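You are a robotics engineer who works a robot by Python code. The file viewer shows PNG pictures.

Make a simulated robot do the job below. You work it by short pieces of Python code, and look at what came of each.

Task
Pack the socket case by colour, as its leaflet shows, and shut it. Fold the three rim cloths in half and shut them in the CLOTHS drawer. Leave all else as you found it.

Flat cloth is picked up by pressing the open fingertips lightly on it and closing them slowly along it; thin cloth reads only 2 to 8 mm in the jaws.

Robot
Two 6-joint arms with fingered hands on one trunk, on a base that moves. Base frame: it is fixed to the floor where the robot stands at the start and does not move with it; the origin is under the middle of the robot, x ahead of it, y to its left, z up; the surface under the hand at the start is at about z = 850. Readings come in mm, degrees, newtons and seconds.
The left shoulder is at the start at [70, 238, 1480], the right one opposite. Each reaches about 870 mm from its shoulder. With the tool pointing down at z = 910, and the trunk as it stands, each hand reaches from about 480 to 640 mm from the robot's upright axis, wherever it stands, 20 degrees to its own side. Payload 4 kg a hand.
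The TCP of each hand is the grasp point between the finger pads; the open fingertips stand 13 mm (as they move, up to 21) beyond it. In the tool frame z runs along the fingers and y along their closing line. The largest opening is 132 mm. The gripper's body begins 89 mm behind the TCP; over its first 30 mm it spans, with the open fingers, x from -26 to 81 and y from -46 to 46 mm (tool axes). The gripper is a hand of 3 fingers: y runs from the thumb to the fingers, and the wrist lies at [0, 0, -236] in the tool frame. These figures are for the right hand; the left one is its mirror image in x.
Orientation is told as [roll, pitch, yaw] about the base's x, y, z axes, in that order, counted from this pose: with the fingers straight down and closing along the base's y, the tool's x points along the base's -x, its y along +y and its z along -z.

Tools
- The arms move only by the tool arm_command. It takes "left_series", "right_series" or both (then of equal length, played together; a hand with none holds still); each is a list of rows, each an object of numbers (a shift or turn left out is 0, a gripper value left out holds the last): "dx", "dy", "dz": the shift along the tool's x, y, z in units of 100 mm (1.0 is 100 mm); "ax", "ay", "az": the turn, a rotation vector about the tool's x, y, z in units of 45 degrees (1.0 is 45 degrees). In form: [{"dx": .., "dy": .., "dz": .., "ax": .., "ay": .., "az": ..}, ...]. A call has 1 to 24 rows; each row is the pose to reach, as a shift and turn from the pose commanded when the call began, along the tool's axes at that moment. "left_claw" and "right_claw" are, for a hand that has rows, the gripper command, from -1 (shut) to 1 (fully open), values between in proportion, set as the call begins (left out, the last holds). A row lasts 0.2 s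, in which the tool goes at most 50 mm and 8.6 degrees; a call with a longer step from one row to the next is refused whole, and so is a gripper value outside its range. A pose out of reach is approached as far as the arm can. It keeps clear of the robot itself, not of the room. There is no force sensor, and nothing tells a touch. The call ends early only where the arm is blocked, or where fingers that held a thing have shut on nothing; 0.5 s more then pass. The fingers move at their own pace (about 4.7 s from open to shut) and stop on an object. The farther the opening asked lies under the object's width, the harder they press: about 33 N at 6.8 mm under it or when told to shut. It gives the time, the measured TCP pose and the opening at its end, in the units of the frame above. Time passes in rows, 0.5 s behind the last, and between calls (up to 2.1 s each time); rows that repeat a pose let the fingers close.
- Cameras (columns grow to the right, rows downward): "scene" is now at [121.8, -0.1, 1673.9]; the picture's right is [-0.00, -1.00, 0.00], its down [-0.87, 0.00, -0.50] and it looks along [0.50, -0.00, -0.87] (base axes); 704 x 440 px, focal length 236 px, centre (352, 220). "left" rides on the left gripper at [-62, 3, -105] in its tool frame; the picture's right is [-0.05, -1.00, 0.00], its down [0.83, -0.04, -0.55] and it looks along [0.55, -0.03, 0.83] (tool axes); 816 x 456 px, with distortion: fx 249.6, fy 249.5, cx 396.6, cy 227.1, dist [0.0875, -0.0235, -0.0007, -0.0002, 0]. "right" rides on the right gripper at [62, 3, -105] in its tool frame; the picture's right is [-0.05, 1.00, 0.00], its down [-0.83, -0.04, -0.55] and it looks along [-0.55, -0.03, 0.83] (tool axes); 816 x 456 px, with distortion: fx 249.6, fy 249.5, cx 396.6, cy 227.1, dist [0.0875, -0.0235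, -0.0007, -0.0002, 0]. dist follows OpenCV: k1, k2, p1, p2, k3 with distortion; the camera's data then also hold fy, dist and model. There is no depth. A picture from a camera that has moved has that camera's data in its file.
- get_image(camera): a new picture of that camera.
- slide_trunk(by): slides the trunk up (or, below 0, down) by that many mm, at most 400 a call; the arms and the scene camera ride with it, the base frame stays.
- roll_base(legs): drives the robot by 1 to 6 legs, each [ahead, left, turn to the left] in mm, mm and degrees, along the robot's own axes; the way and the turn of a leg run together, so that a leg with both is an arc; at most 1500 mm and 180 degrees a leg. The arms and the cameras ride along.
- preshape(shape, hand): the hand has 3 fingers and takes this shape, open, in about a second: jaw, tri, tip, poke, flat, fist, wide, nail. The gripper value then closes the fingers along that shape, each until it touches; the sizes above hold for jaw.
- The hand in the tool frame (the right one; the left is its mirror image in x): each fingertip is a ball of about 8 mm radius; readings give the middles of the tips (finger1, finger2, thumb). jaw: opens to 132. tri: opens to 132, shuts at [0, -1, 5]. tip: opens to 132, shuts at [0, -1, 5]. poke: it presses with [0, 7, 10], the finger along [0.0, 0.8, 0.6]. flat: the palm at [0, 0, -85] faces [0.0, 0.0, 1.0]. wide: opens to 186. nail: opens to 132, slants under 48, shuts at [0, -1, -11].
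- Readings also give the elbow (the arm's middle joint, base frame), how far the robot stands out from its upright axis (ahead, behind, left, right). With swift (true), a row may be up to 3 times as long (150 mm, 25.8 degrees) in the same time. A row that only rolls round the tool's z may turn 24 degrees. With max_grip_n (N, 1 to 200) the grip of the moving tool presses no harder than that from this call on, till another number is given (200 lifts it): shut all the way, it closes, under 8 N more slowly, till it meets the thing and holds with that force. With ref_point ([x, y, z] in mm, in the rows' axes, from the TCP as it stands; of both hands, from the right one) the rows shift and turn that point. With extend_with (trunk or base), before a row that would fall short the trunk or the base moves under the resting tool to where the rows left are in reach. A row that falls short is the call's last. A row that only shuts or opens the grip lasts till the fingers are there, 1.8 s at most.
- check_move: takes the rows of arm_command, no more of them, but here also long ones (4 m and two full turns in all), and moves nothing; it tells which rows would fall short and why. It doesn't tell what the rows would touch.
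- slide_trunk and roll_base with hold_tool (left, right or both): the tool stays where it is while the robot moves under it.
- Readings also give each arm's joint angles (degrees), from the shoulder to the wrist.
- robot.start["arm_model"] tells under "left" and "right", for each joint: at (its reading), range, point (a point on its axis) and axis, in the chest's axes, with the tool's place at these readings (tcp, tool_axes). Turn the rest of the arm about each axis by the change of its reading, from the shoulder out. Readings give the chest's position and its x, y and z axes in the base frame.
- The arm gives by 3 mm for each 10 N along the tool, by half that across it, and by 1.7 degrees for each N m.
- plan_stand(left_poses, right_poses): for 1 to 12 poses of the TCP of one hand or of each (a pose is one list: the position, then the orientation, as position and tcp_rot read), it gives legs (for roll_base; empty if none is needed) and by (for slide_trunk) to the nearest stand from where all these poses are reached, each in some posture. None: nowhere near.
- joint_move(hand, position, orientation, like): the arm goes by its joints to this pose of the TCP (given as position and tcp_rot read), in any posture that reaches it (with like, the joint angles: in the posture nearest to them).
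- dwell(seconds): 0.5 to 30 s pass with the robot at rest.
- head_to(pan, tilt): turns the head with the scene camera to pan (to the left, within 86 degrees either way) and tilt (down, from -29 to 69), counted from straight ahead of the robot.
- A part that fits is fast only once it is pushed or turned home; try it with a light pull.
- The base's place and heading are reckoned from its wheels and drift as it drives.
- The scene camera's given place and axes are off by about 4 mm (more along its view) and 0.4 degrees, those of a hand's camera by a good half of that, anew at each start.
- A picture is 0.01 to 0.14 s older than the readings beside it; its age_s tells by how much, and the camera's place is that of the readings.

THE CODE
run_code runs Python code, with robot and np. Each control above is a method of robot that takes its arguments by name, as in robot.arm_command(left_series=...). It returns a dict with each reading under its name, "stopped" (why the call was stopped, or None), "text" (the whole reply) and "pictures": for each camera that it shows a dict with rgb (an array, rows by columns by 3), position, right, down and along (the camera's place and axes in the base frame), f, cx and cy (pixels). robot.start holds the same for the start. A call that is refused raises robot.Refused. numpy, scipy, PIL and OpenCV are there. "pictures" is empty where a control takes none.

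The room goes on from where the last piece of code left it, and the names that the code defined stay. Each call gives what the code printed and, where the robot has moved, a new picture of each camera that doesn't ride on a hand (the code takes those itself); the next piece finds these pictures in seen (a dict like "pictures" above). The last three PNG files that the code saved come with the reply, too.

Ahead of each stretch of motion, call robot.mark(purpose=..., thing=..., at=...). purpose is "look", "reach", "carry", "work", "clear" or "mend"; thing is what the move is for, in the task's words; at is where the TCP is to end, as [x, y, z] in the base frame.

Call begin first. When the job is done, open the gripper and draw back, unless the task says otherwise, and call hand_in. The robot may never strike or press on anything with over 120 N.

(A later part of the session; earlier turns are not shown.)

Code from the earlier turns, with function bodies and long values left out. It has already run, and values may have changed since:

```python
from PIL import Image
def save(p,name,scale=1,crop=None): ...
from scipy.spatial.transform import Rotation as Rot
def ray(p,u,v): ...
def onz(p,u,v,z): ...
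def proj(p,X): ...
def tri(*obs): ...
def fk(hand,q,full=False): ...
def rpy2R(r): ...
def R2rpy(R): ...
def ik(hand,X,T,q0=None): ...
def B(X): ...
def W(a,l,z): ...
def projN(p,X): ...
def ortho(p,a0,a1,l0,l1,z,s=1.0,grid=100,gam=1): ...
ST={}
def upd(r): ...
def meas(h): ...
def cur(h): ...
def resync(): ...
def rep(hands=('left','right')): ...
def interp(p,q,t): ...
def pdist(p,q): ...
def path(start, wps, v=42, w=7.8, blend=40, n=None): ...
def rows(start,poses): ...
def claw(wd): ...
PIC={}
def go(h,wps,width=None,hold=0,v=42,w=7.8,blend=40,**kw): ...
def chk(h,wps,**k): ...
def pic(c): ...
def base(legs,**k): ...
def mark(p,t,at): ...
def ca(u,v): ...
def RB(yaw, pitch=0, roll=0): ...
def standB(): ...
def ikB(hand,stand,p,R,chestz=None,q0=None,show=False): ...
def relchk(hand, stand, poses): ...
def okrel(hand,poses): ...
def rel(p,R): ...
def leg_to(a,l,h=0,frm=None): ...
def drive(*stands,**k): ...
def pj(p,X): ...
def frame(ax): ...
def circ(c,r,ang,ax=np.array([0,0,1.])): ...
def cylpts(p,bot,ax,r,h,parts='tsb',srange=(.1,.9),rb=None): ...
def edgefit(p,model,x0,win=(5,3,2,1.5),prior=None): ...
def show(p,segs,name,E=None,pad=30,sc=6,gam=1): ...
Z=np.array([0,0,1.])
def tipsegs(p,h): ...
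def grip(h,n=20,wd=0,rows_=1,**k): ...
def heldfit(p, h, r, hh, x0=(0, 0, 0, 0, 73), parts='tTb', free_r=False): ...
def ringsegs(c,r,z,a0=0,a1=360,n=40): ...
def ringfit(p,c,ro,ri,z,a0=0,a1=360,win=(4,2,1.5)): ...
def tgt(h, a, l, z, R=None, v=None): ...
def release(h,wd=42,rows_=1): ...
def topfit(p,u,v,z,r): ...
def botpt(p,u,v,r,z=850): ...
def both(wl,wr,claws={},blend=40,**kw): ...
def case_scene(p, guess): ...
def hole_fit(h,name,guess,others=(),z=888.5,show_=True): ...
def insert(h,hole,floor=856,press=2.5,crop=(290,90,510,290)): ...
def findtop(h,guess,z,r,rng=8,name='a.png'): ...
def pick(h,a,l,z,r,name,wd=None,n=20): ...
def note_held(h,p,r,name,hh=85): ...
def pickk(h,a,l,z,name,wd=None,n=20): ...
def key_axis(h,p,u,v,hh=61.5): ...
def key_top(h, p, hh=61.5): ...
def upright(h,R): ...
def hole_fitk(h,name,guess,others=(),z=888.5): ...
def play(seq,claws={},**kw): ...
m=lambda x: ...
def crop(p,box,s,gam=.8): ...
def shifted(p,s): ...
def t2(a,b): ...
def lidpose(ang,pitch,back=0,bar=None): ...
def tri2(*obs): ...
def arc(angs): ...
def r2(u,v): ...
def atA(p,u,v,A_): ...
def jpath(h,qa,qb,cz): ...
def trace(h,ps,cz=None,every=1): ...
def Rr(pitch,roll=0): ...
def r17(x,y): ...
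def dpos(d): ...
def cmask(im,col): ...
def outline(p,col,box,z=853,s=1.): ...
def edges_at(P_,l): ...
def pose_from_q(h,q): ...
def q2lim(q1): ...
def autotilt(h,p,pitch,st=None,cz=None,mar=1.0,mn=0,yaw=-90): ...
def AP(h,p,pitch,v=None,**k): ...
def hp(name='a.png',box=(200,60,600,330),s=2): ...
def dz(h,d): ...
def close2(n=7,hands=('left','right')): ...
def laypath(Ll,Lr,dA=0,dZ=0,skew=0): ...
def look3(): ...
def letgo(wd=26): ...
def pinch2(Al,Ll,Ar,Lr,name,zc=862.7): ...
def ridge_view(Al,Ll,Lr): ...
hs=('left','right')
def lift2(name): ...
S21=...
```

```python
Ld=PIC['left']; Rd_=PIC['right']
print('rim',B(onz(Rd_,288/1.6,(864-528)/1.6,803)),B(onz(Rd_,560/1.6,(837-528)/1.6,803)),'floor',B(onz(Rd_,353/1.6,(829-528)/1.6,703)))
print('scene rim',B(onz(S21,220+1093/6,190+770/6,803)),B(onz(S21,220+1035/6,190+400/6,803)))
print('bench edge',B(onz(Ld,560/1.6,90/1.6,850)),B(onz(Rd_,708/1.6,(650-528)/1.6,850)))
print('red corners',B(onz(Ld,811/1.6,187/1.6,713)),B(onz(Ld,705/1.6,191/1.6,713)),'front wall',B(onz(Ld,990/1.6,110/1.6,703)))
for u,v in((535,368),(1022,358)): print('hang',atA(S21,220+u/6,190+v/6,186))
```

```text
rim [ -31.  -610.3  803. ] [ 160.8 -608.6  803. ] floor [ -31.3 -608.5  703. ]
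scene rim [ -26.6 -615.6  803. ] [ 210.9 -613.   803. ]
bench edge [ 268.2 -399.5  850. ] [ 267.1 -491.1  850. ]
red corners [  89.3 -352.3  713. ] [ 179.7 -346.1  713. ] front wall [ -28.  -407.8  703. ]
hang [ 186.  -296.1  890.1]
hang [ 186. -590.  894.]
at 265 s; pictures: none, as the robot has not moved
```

```python
def laypath2(Ll,Lr,pts,dzl=0,dzr=0,skew=0):
    out={}
    for h,L_,s,dz_ in(('left',Ll,-skew,dzl),('right',Lr,skew,dzr)):
        out[h]=[AP(h,(a+s,L_,z+dz_),pt,v) for a,z,pt,v in pts]
        print(h,[int(round(autotilt(h,(a+s,L_,z+dz_),pt)[0])) for a,z,pt,v in pts])
    return out
pts=[(241,866,18,35),(227,825,20,18),(176,783,26,18),(142,753,33,16),(119,737,37,12),(108,732,38,8)]
lp=laypath2(-306,-558,pts,dzl=9,dzr=1,skew=1)
wl=[AP('left',(215,-309,955),14,35)]+lp['left']; wr=[AP('right',(215,-561,955),14,35)]+lp['right']
r1=chk('left',wl,blend=12); r2_=chk('right',wr,blend=12)
if 'fall short' not in r1['text']+r2_['text']:
    both(wl,wr,blend=12); rep()
    def look3(box=(220,200,440,350)):
        S=pic('scene'); Image.fromarray(crop(S,box,6,.6)).save('b.png')
        Image.fromarray(np.vstack([crop(pic('left'),(0,0,816,360),1.5,.7),crop(pic('right'),(0,0,816,360),1.5,.55)])).save('a.png')
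    look3()
```

```text
left [0, 0, -5, -5, -5, -5]
right [4, 4, 11, 11, 10, 10]
every row is in reach
left fingertips at the last pose, as now bent (base frame): [[-14.0, -339.0, 744.0], [-4.0, -317.0, 742.0], [-23.0, -322.0, 735.0]]
every row is in reach
right fingertips at the last pose, as now bent (base frame): [[-97.0, -550.0, 737.0], [-105.0, -573.0, 736.0], [-116.0, -556.0, 728.0]]
t 270.7 stopped None base [-546.8, -249.1, -23.2] chest z 1413.7
  left B [ 107.2 -306.4  741. ] rot [38.0, -4.0, -115.5] w 9.0 q [0.4, -8.8, 0.0, 62.2, -5.9, -24.8, 0.7]
  right B [ 109.5 -558.   732.6] rot [38.4, 7.9, -106.1] w 8.6 q [3.7, -9.4, 0.0, 55.8, 7.3, -22.3, -12.8]
at 271 s; pictures: scene, b.png, a.png
```

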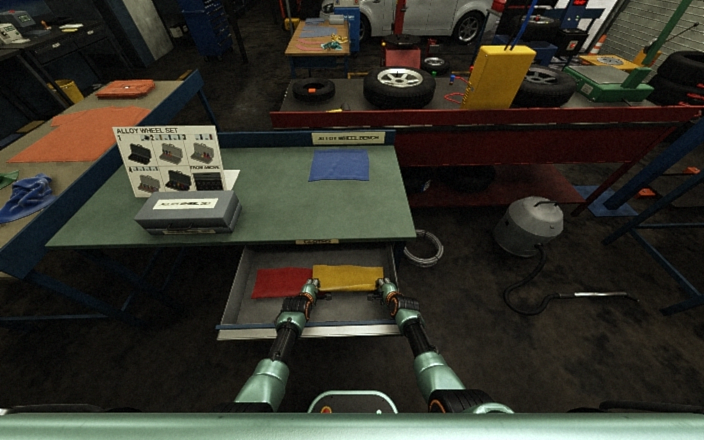

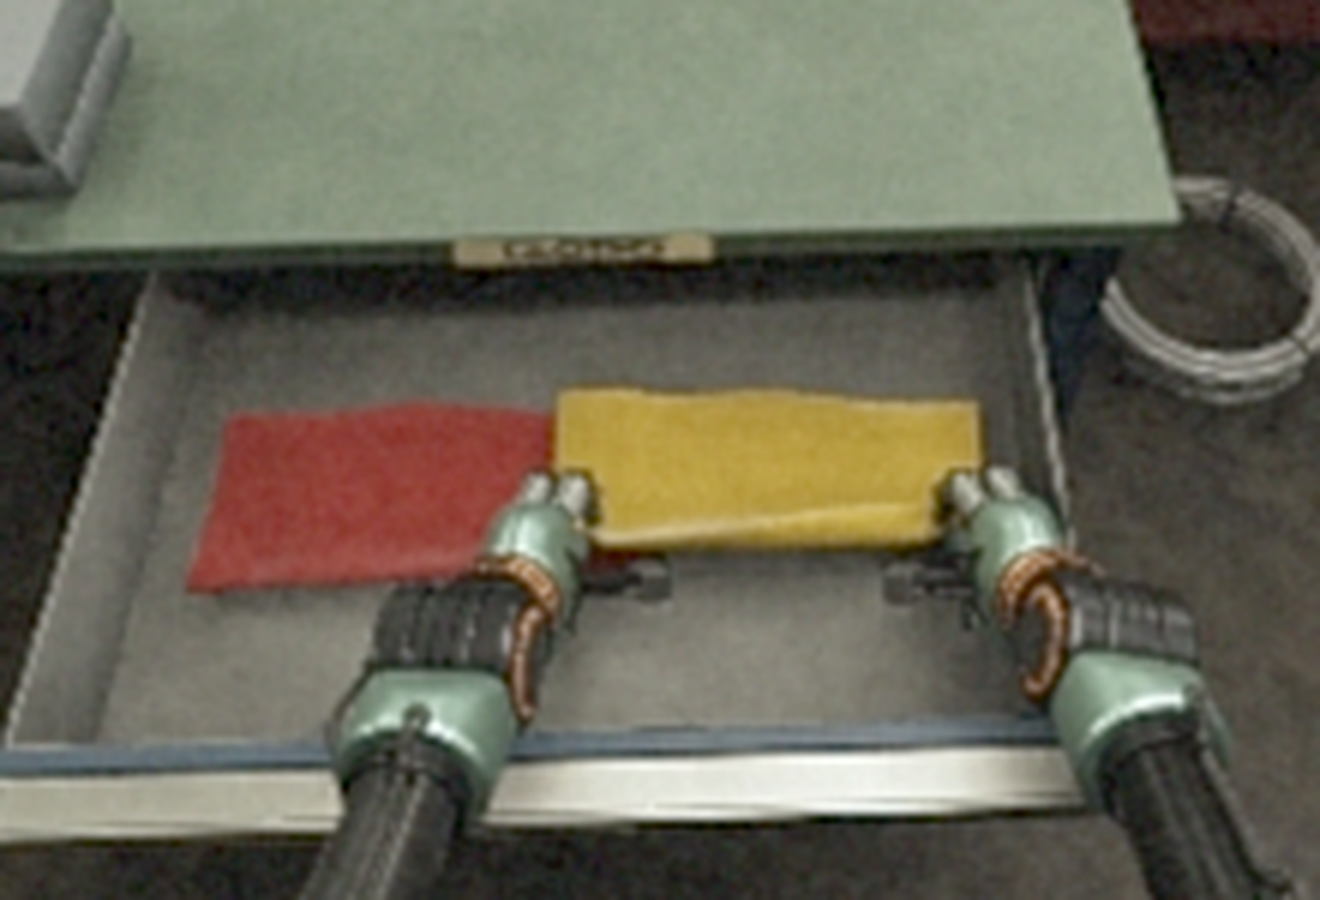

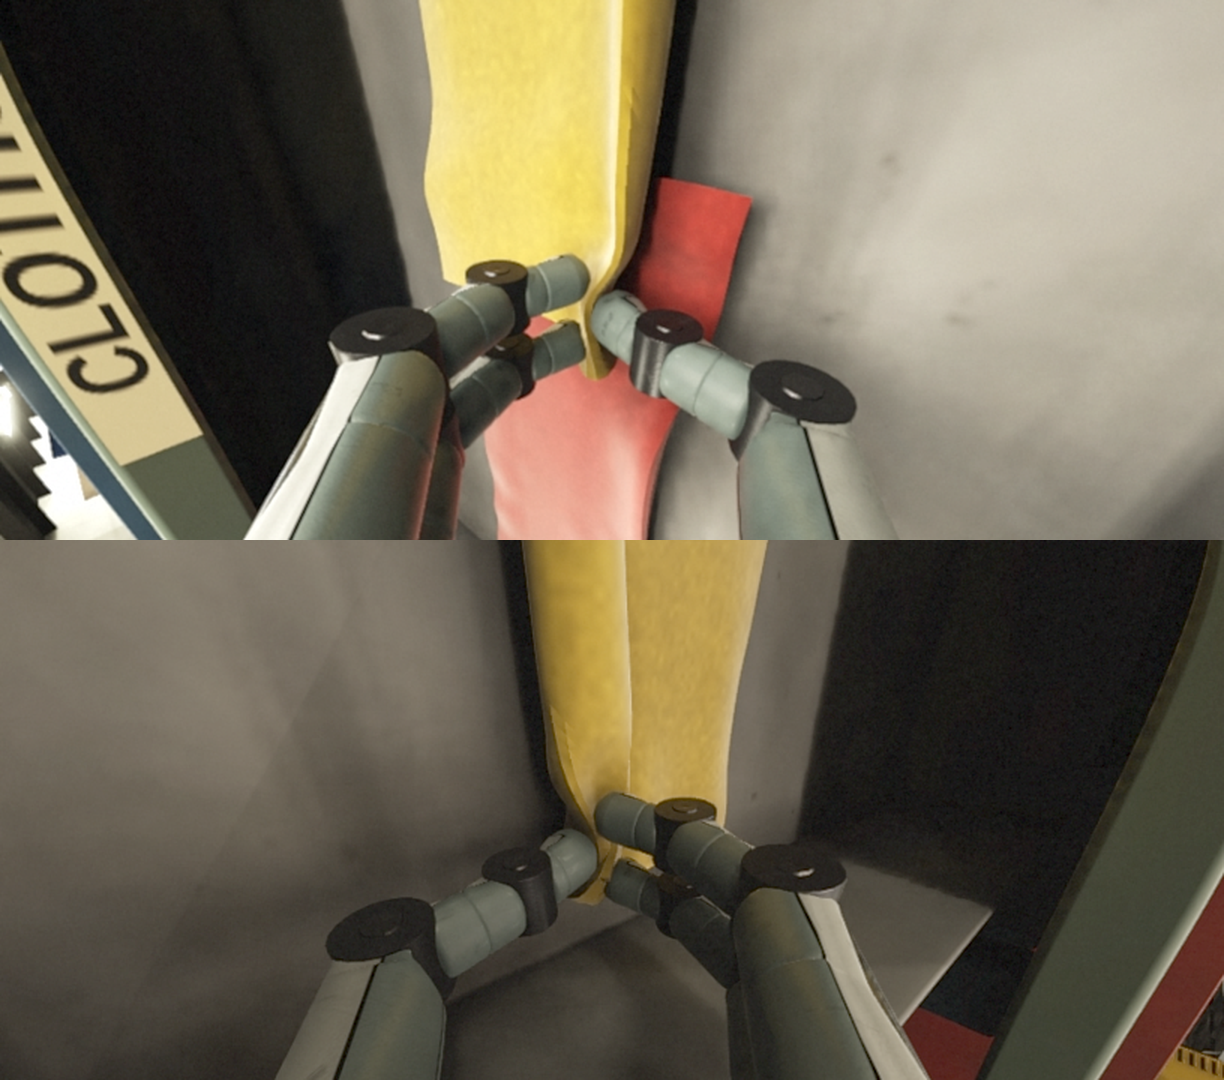

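```python
mark("clear","yellow rim cloth",W(165,-558,905))
letgo(); rep(); look3()
for h in ('left','right'):
    P_,C=outline(PIC[h],'yellow',(0,262,-640,-250),z=713); print(h,C)
Image.fromarray(np.hstack([ortho(PIC['left'],40,280,-440,-250,715,3,20,.8),ortho(PIC['right'],40,280,-620,-430,715,3,20,.6)])).save('c.png')
```

```text
[25.6, 27.4]
STOPPED None ["right hand out of reach, approached as far as the arm can: row 2 (row 2: the arm would meet the robot's body; short by 5.0 mm and 0.0 degrees)"]
Traceback (most recent call last):
  File "code96", line 3, in <module>
    letgo(); rep(); look3()
    ~~~~~^^
  File "code88", line 8, in letgo
    return both(w_['left'],w_['right'],blend=12)
  File "code25", line 6, in both
    return play({'left':pl,'right':pr},claws,**kw)
  File "code49", line 15, in play
    print('STOPPED',r['stopped'],sh_); resync(); raise RuntimeError('stopped')
                                                 ^^^^^^^^^^^^^^^^^^^^^^^^^^^^^
RuntimeError: stopped
at 273 s; pictures: scene
```

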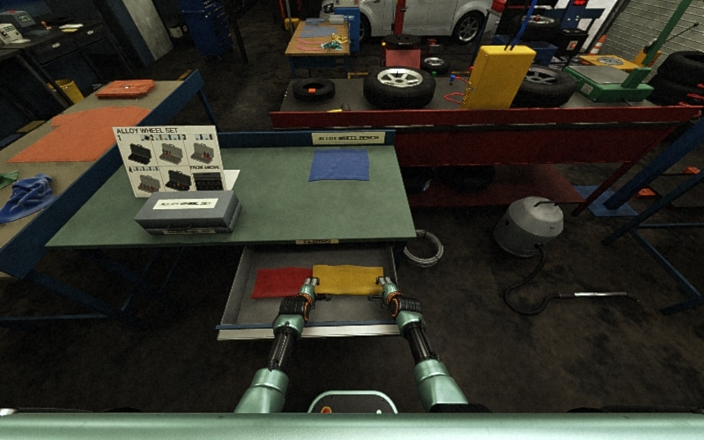

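```python
rep(); w_={}
for h in hs:
    b=B(cur(h)[0]); w_[h]=[AP(h,(b[0]+2,b[1],b[2]+14),33,14,mar=1.6),AP(h,(110,b[1]+(3 if h=='right' else 0),815),24,28,mar=1.6),AP(h,(165,b[1],905),8,38,mar=1.6)]
    print(h,[R2rpy(x[1]) for x in w_[h]])
r1=chk('left',w_['left'],blend=12); r2_=chk('right',w_['right'],blend=12)
if 'fall short' not in r1['text']+r2_['text']:
    both(w_['left'],w_['right'],blend=12); rep(); look3()
    for h in hs:
        P_,C=outline(PIC[h],'yellow',(0,262,-640,-250),z=713); print(h,C)
    Image.fromarray(np.hstack([ortho(PIC['left'],40,280,-440,-250,715,3,20,.8),ortho(PIC['right'],40,280,-620,-430,715,3,20,.6)])).save('c.png')
```

```text
t 272.8 stopped None base [-546.8, -249.1, -23.2] chest z 1413.7
  left B [  96.7 -306.   760.2] rot [37.9, -4.0, -115.5] w 25.6 q [-3.7, -9.6, 0.0, 70.6, -5.5, -29.1, -0.9]
  right B [ 101.5 -557.5  748. ] rot [38.4, 7.9, -106.1] w 27.4 q [0.1, -10.1, 0.0, 63.2, 5.9, -26.2, -12.2]
left [array([  33.3,   -7.5, -117.3]), array([  24.3,   -9.1, -116.5]), array([   8.1,   -6.9, -113.4])]
right [array([  33.8,   11.7, -104.7]), array([  25. ,   15.5, -105.3]), array([   8.2,   13.9, -110.4])]
every row is in reach
left fingertips at the last pose, as now bent (base frame): [[51.0, -366.0, 905.0], [60.0, -344.0, 902.0], [16.0, -338.0, 898.0]]
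every row is in reach
right fingertips at the last pose, as now bent (base frame): [[-36.0, -575.0, 906.0], [-44.0, -597.0, 900.0], [-79.0, -570.0, 898.0]]
t 274.7 stopped None base [-546.8, -249.1, -23.2] chest z 1413.7
  left B [ 164.7 -306.   905.8] rot [8.0, -7.1, -113.4] w 25.2 q [22.6, -8.5, 0.0, 73.9, -1.1, -88.2, 3.0]
  right B [ 164.6 -558.4  905.8] rot [8.2, 13.7, -110.4] w 27.4 q [23.8, -9.2, 0.0, 71.0, 5.1, -86.5, 1.3]
left {'NL': array([  88., -279.]), 'NR': array([  92., -433.]), 'FL': array([ 225., -285.]), 'FR': array([ 229., -432.])}
right {'NL': array([  90., -405.]), 'NR': array([  79., -576.]), 'FL': array([ 223., -404.]), 'FR': array([ 210., -577.])}
at 275 s; pictures: scene, b.png, a.png, c.png
```

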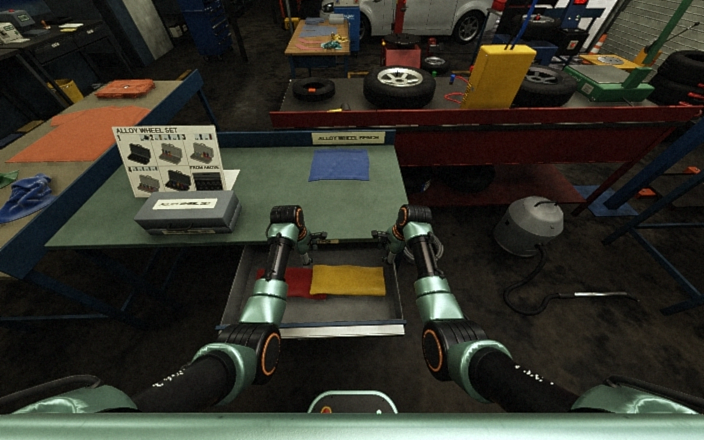

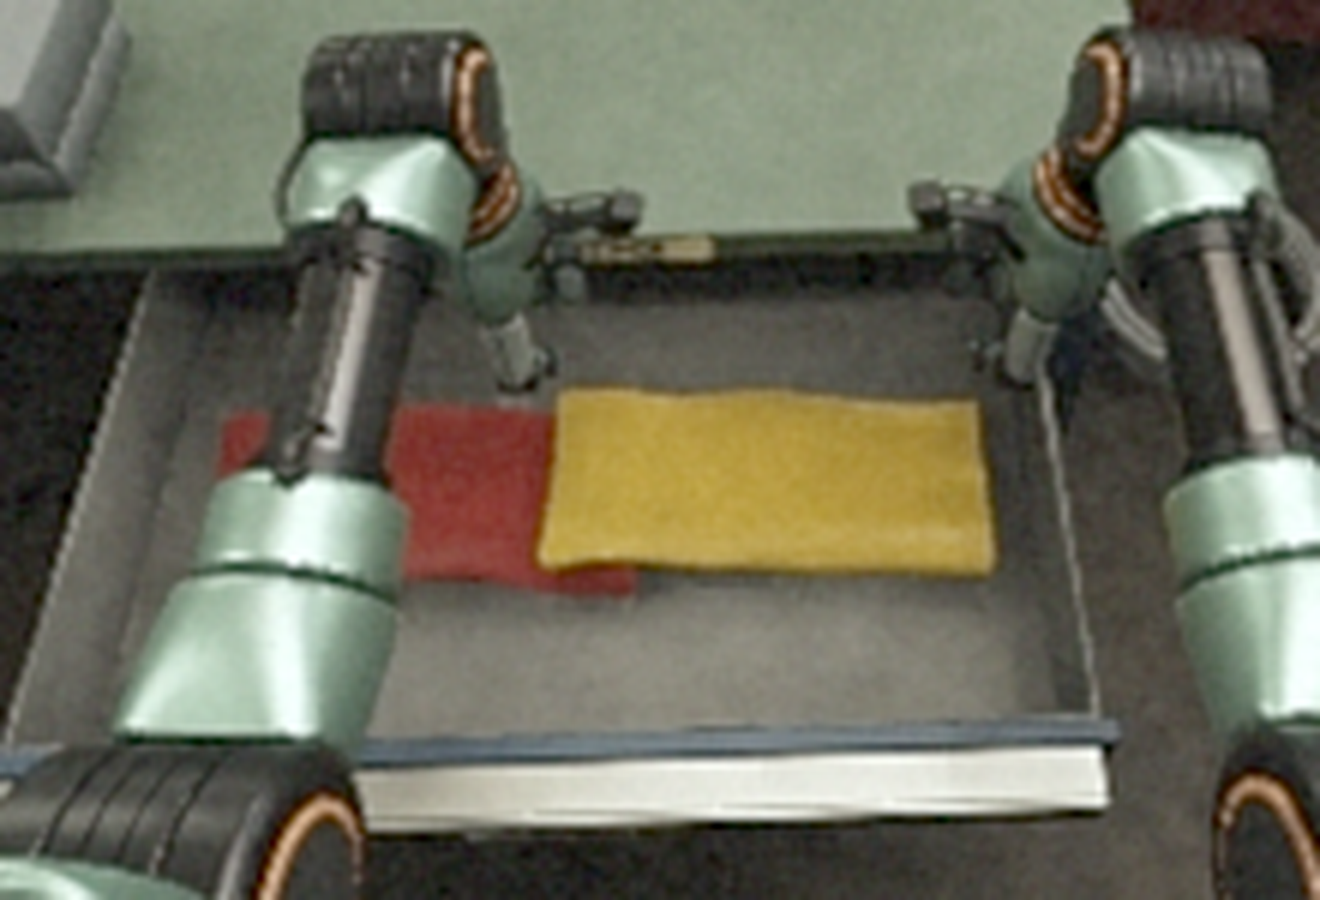

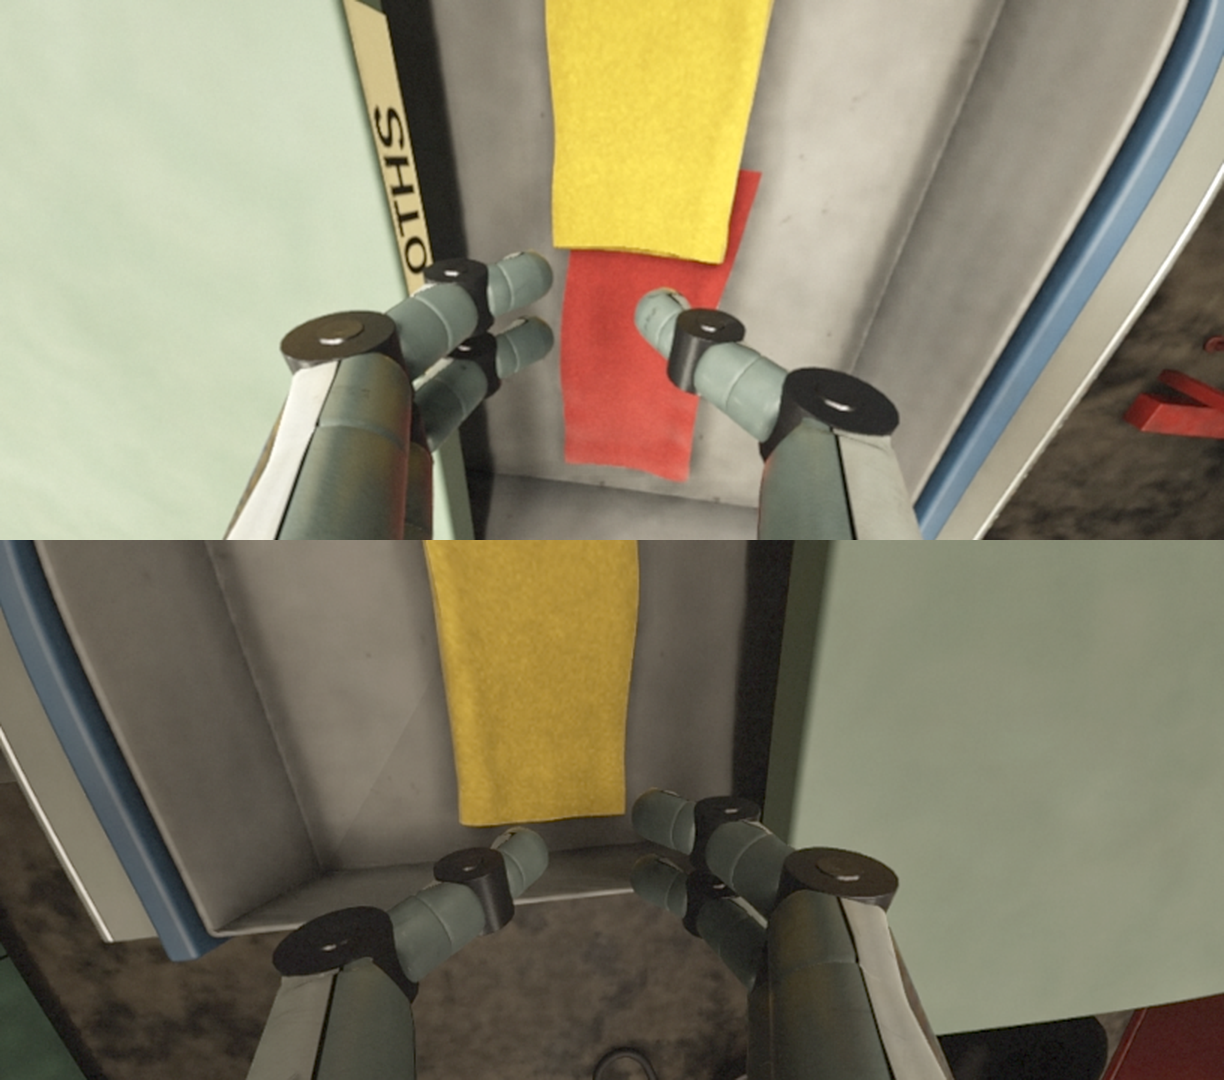

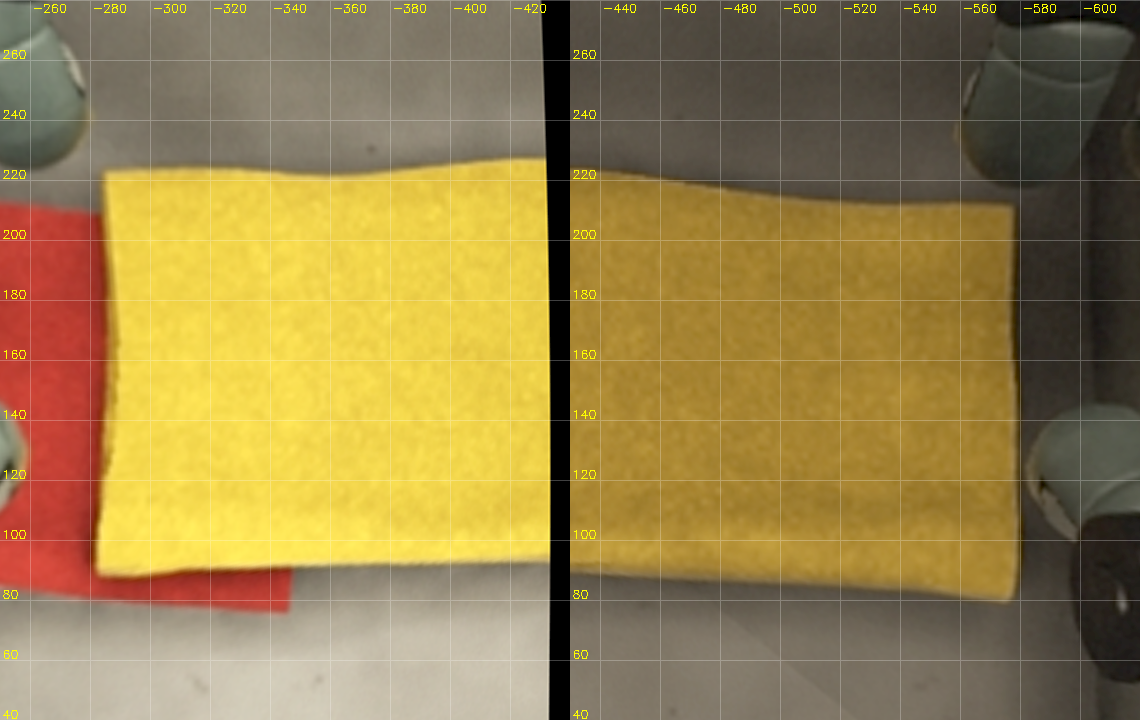

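```python
S22=PIC['scene']; Pb,Cb=outline(S22,'blue',(590,895,-600,-200),z=855); print(Cb)
# the column's front face, from the hand pictures taken while the cloths hung
Image.fromarray(crop(Rd_,(0,0,200,220),4,.5)).save('a.png')
st=standB(); print(st)
Pl,Pr_=Ld,Rd_
def onplane_y(p,u,v,y):
    a,l,h=st; Rz=Rot.from_euler('z',h-22.4,degrees=True).as_matrix(); o,d=ray(p,u,v); o=Rz.T@(o-W(a,l,0)); d=Rz.T@d; return o+d*(y-o[1])/d[1]
print(B(Pl['position']),B(Pr_['position']))
Image.fromarray(crop(Ld,(616,0,816,220),4,.5)).save('b.png')
```

```text
{'NL': array([ 614., -249.]), 'NR': array([ 614., -536.]), 'FL': array([ 865., -255.]), 'FR': array([ 871., -539.])}
(np.float64(-410.61714043035954), np.float64(-438.673698761157), -0.8000000000000007)
[ 175.5 -363.1 1123.6] [ 172.8 -525.7 1126.5]
at 275 s; pictures: a.png, b.png
```

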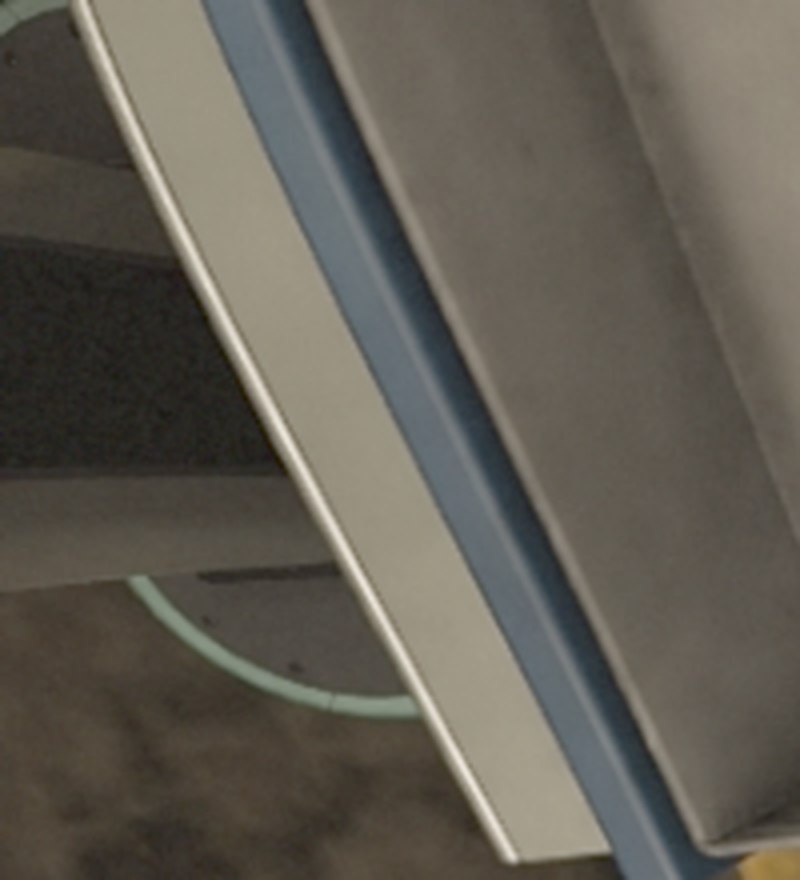

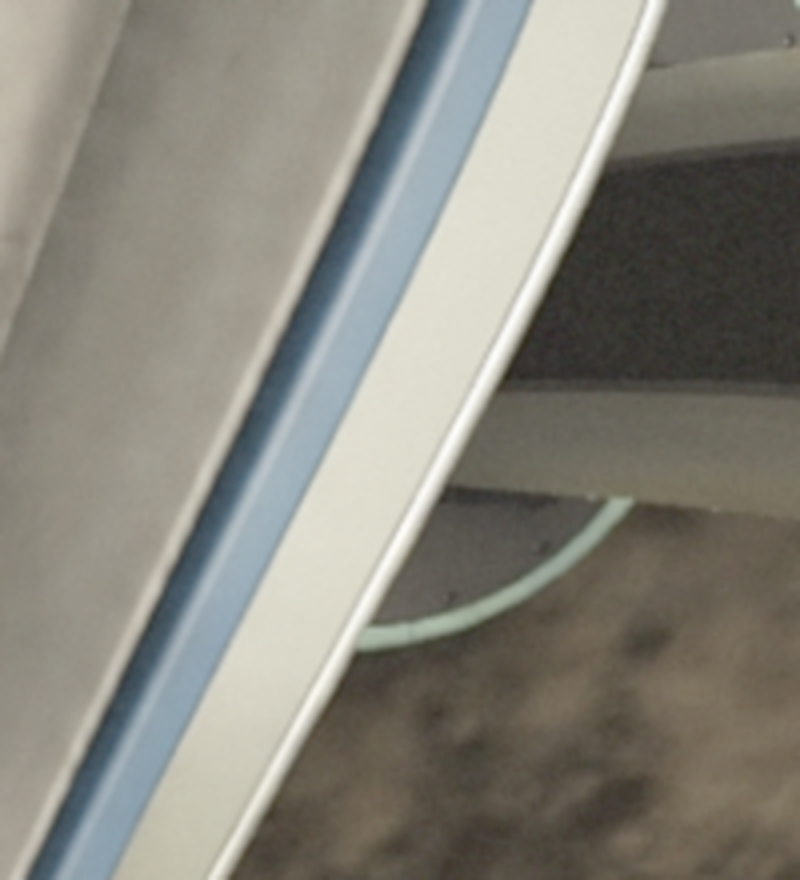

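```python
import inspect
rep()
S=pic('scene'); save(S,'b.png',2)
Image.fromarray(ortho(S,200,1000,-800,100,855,1.2,50,.7)).save('a.png')
P_,C=outline(S,'blue',(500,1000,-700,-100),z=855); print(C)
hp('c.png',(0,0,816,456),1)
print({k:v for k,v in ST.items() if 'stands' in k or 'ahead' in k})
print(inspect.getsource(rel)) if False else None
```

```text
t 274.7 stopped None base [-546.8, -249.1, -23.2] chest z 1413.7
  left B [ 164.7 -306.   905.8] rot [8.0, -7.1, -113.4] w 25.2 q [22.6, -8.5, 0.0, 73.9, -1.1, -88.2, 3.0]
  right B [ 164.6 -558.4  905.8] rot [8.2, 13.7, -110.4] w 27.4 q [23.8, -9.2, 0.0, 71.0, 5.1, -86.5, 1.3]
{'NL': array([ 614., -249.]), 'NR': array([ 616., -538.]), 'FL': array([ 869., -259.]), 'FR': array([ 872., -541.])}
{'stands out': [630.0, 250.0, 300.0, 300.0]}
at 275 s; pictures: b.png, a.png, c.png
```

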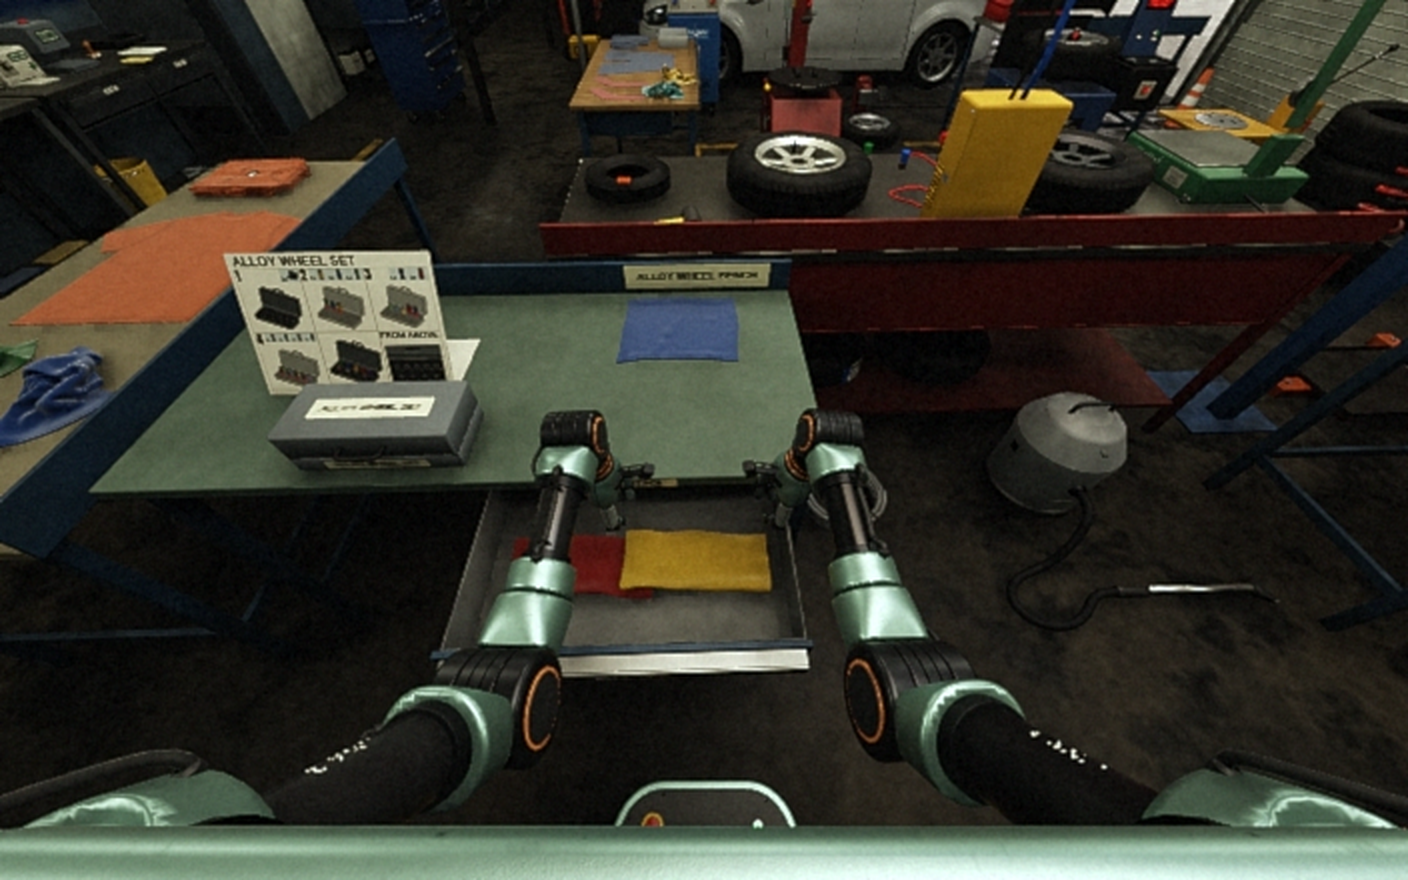

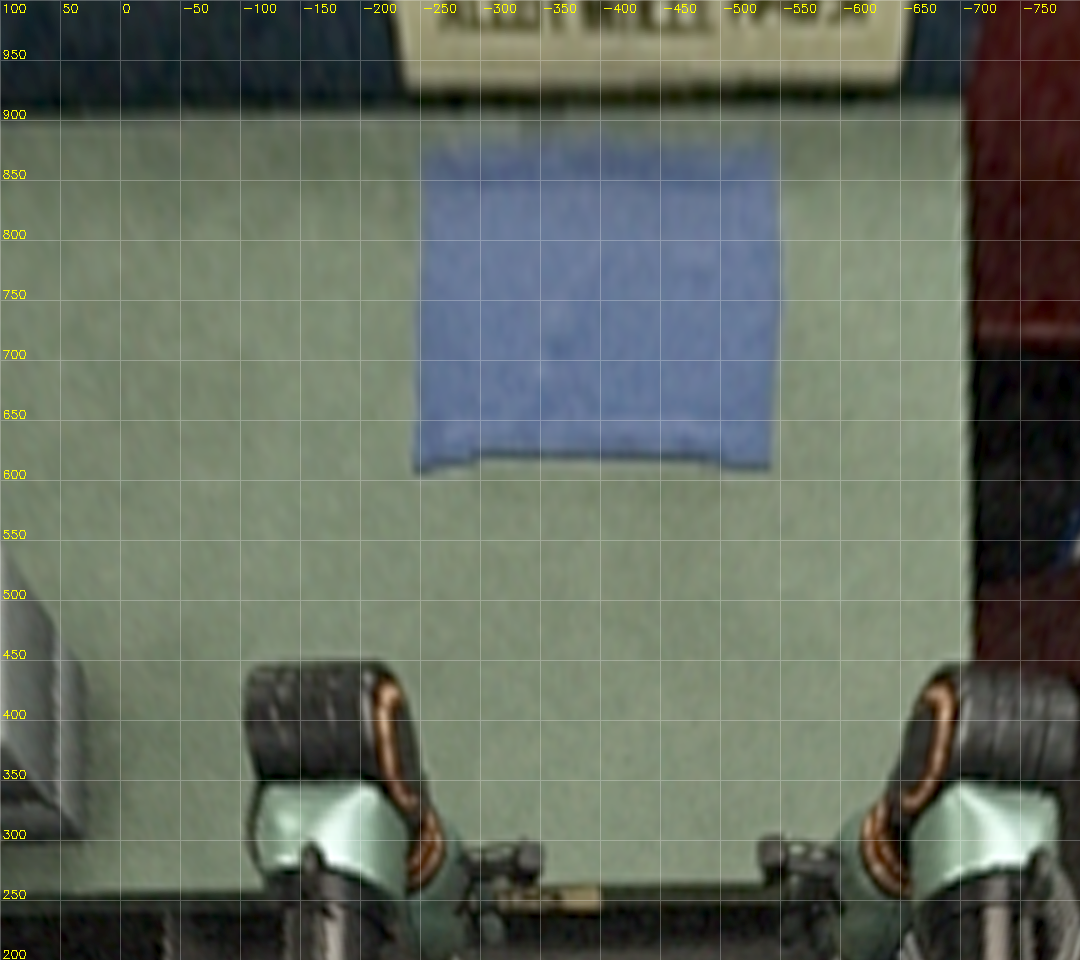

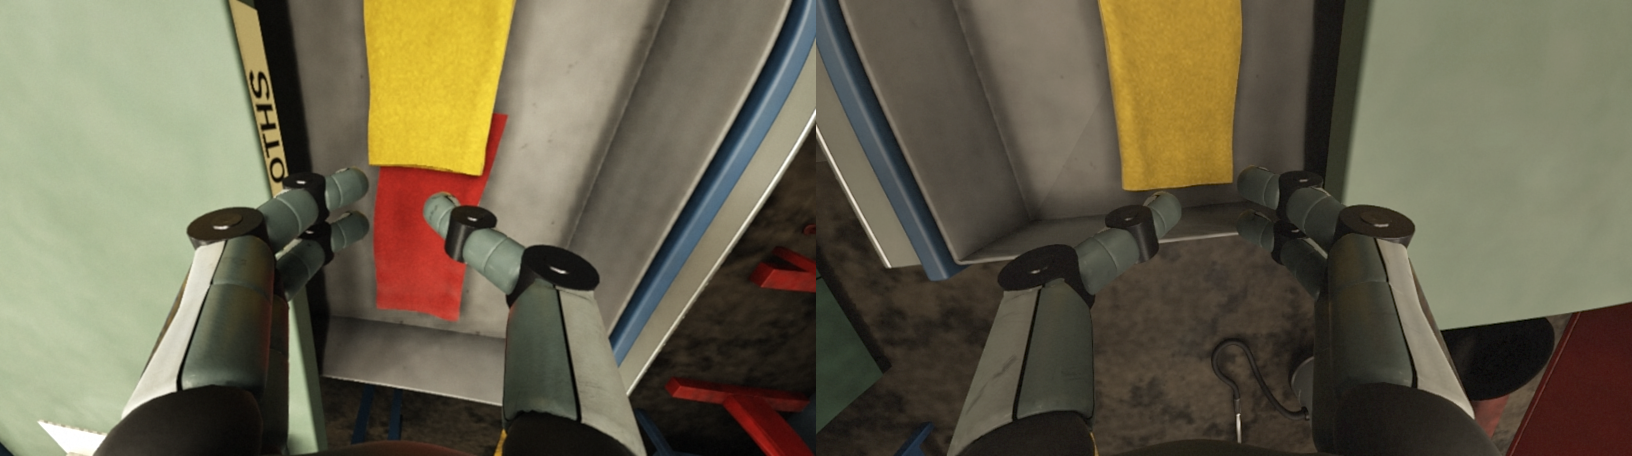

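View /tmp/none.png

```text
The path /tmp/none.png does not exist. Please provide a valid path.
```

```python
for h in hs:
    p,R=meas(h); ft=ST[h+'_fingertips']; print(h,ST[h+'_grip_width'],ft)
    F=np.array(list(ft.values()) if isinstance(ft,dict) else ft,float); print(np.round((F-p)@R,1))
st=(-90,-394,-.5)
for h,L_ in(('left',-274),('right',-514)):
    for a,z,pt in[(610,925,24),(660,866,22),(560,866,22),(470,866,22),(470,866,12),(560,890,0),(560,863,0),(560,1012,18)]:
        t,q,e=autotilt(h,(a,L_,z),pt,st=st,cz=1269,mar=1.6)
        print((a,z,pt),'tilt',t,end=' '); ikB(h,st,(a,L_,z),RB(-90,pt,t),chestz=1269,q0=q,show=True)
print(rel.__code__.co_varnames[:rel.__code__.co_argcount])
```

```text
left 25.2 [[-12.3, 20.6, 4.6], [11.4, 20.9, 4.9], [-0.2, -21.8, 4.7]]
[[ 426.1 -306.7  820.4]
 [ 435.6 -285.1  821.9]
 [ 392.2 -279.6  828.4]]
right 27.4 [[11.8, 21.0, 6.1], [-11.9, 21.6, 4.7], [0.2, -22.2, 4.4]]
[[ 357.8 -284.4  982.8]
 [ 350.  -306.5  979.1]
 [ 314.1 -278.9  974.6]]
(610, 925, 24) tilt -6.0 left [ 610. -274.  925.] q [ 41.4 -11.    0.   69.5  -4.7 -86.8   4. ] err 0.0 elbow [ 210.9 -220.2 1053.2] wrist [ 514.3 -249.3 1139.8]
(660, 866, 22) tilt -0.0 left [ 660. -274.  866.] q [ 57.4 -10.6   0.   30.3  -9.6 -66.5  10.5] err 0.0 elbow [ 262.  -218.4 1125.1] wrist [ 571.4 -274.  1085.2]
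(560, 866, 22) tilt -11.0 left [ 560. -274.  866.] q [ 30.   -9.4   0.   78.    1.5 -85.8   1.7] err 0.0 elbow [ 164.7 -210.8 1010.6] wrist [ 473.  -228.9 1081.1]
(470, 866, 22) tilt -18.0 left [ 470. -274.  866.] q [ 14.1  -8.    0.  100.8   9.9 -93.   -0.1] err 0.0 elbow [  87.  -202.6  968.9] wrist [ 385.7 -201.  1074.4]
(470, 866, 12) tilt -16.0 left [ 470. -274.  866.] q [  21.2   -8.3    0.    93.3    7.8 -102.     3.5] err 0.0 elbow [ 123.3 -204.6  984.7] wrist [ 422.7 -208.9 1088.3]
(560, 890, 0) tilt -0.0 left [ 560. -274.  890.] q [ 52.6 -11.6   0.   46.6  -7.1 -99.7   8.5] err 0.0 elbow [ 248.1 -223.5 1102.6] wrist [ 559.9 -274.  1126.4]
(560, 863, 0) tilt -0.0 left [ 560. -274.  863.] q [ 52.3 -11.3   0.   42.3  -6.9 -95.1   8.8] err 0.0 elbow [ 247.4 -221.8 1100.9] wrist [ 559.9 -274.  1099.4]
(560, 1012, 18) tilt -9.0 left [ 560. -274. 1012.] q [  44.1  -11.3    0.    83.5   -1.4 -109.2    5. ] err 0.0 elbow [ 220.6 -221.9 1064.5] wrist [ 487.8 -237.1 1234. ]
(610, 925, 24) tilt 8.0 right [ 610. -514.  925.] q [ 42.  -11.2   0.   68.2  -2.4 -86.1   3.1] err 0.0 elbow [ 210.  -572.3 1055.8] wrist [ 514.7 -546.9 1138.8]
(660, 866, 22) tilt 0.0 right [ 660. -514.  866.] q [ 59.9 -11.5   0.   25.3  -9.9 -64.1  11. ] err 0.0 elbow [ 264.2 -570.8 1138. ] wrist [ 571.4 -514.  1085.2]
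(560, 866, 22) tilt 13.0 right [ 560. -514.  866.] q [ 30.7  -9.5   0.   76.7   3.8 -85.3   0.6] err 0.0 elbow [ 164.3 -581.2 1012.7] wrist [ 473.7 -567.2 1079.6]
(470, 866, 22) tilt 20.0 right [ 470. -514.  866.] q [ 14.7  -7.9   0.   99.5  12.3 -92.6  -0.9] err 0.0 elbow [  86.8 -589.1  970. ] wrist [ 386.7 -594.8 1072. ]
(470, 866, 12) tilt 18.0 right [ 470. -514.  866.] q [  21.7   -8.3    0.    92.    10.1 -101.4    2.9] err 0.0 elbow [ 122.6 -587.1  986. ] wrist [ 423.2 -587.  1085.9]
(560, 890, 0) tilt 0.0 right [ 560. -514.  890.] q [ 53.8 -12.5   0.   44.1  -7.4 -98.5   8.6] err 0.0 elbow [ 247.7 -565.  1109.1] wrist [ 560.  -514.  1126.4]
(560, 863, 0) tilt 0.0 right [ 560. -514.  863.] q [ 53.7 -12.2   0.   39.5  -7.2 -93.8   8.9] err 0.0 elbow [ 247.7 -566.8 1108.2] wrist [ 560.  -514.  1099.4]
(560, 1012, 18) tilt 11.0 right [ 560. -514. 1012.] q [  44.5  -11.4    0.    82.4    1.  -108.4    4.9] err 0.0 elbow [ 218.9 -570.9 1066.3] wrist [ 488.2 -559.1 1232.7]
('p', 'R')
at 275 s; pictures: none, as the robot has not moved
```

```python
s0=standB(); print(s0)
mark("reach","blue rim cloth",W(645,-514,875))
w_={}
for h,y in(('left',120),('right',-120)):
    L_=s0[1]+y-9.5
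    w_[h]=[AP(h,(205,L_,985),15,38,mar=1.8),AP(h,(s0[0]+700,L_,1065),24,38,mar=1.8)]
both(w_['left'],w_['right'],blend=40); rep()
r=upd(robot.slide_trunk(by=-145)); resync(); rep(); print(ST['stands out'])
S=pic('scene'); save(S,'b.png',2)
```

```text
(np.float64(-410.61714043035954), np.float64(-438.673698761157), -0.8000000000000007)
t 276.5 stopped None base [-546.8, -249.1, -23.2] chest z 1413.7
  left B [ 289.1 -328.  1066. ] rot [24.1, -7.4, -115.5] w 25.2 q [39.8, -10.6, 0.0, 72.0, -2.5, -87.5, 3.9]
  right B [ 289.6 -569.3 1065.1] rot [24.0, 6.6, -109.7] w 27.4 q [40.9, -11.3, 0.0, 69.9, -3.4, -86.7, 2.9]
t 278.8 stopped None base [-546.8, -249.1, -23.2] chest z 1269.5
  left B [ 289.3 -328.3  921.3] rot [24.1, -7.4, -115.6] w 25.2 q [39.9, -10.6, 0.0, 71.7, -2.4, -87.3, 3.9]
  right B [ 289.3 -569.   921.3] rot [24.1, 6.6, -109.7] w 27.4 q [40.9, -11.4, 0.0, 69.9, -3.4, -86.6, 3.0]
[740.0, 250.0, 300.0, 300.0]
at 279 s; pictures: scene, b.png
```

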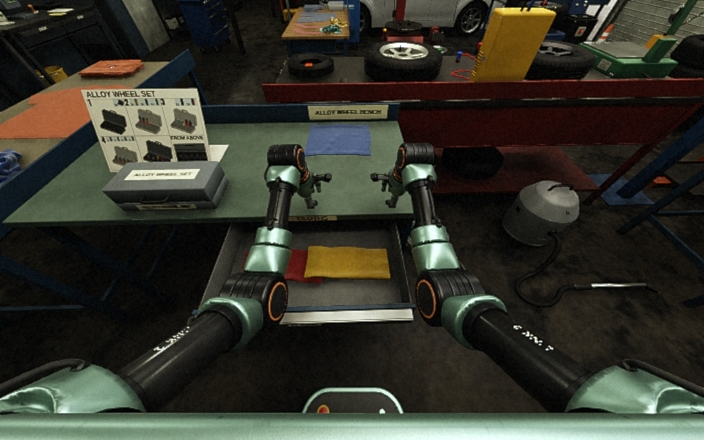

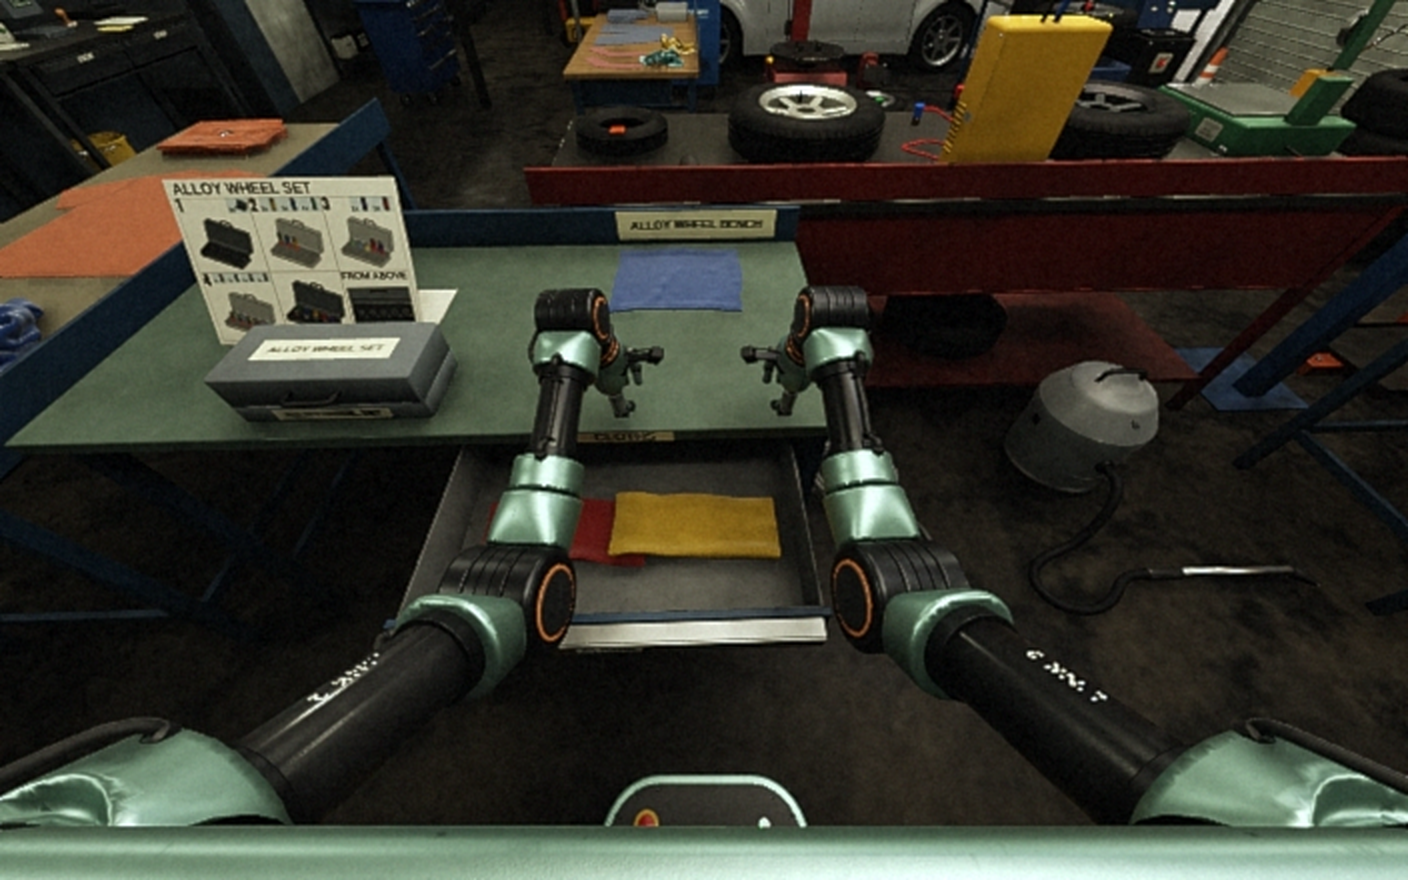

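```python
r=drive((-100,-394,-0.5)); resync(); rep()
S=pic('scene'); save(S,'b.png',2)
hp('c.png',(0,0,816,456),1)
Image.fromarray(np.hstack([ortho(PIC['left'],520,920,-480,-180,855,1.6,20),ortho(PIC['right'],520,920,-610,-310,855,1.6,20,.7),ortho(S,520,920,-600,-200,855,1.6,20,.7)])).save('a.png')
P_,C=outline(S,'blue',(500,905,-700,-100),z=855); print(C)
```

```text
stand [-110.2 -399.    -1. ] None
t 281.7 stopped None base [-253.9, -326.9, -23.4] chest z 1269.5
  left B [ 590.2 -287.2  920.7] rot [24.1, -7.4, -115.7] w 25.2 q [39.8, -10.6, 0.0, 71.9, -2.5, -87.3, 3.9]
  right B [ 589.8 -528.3  920.5] rot [24.1, 6.6, -109.9] w 27.4 q [40.8, -11.3, 0.0, 69.9, -3.4, -86.6, 2.9]
{'NL': array([ 615., -286.]), 'NR': array([ 607., -534.]), 'FL': array([ 866., -251.]), 'FR': array([ 865., -542.])}
at 282 s; pictures: scene, b.png, c.png, a.png
```

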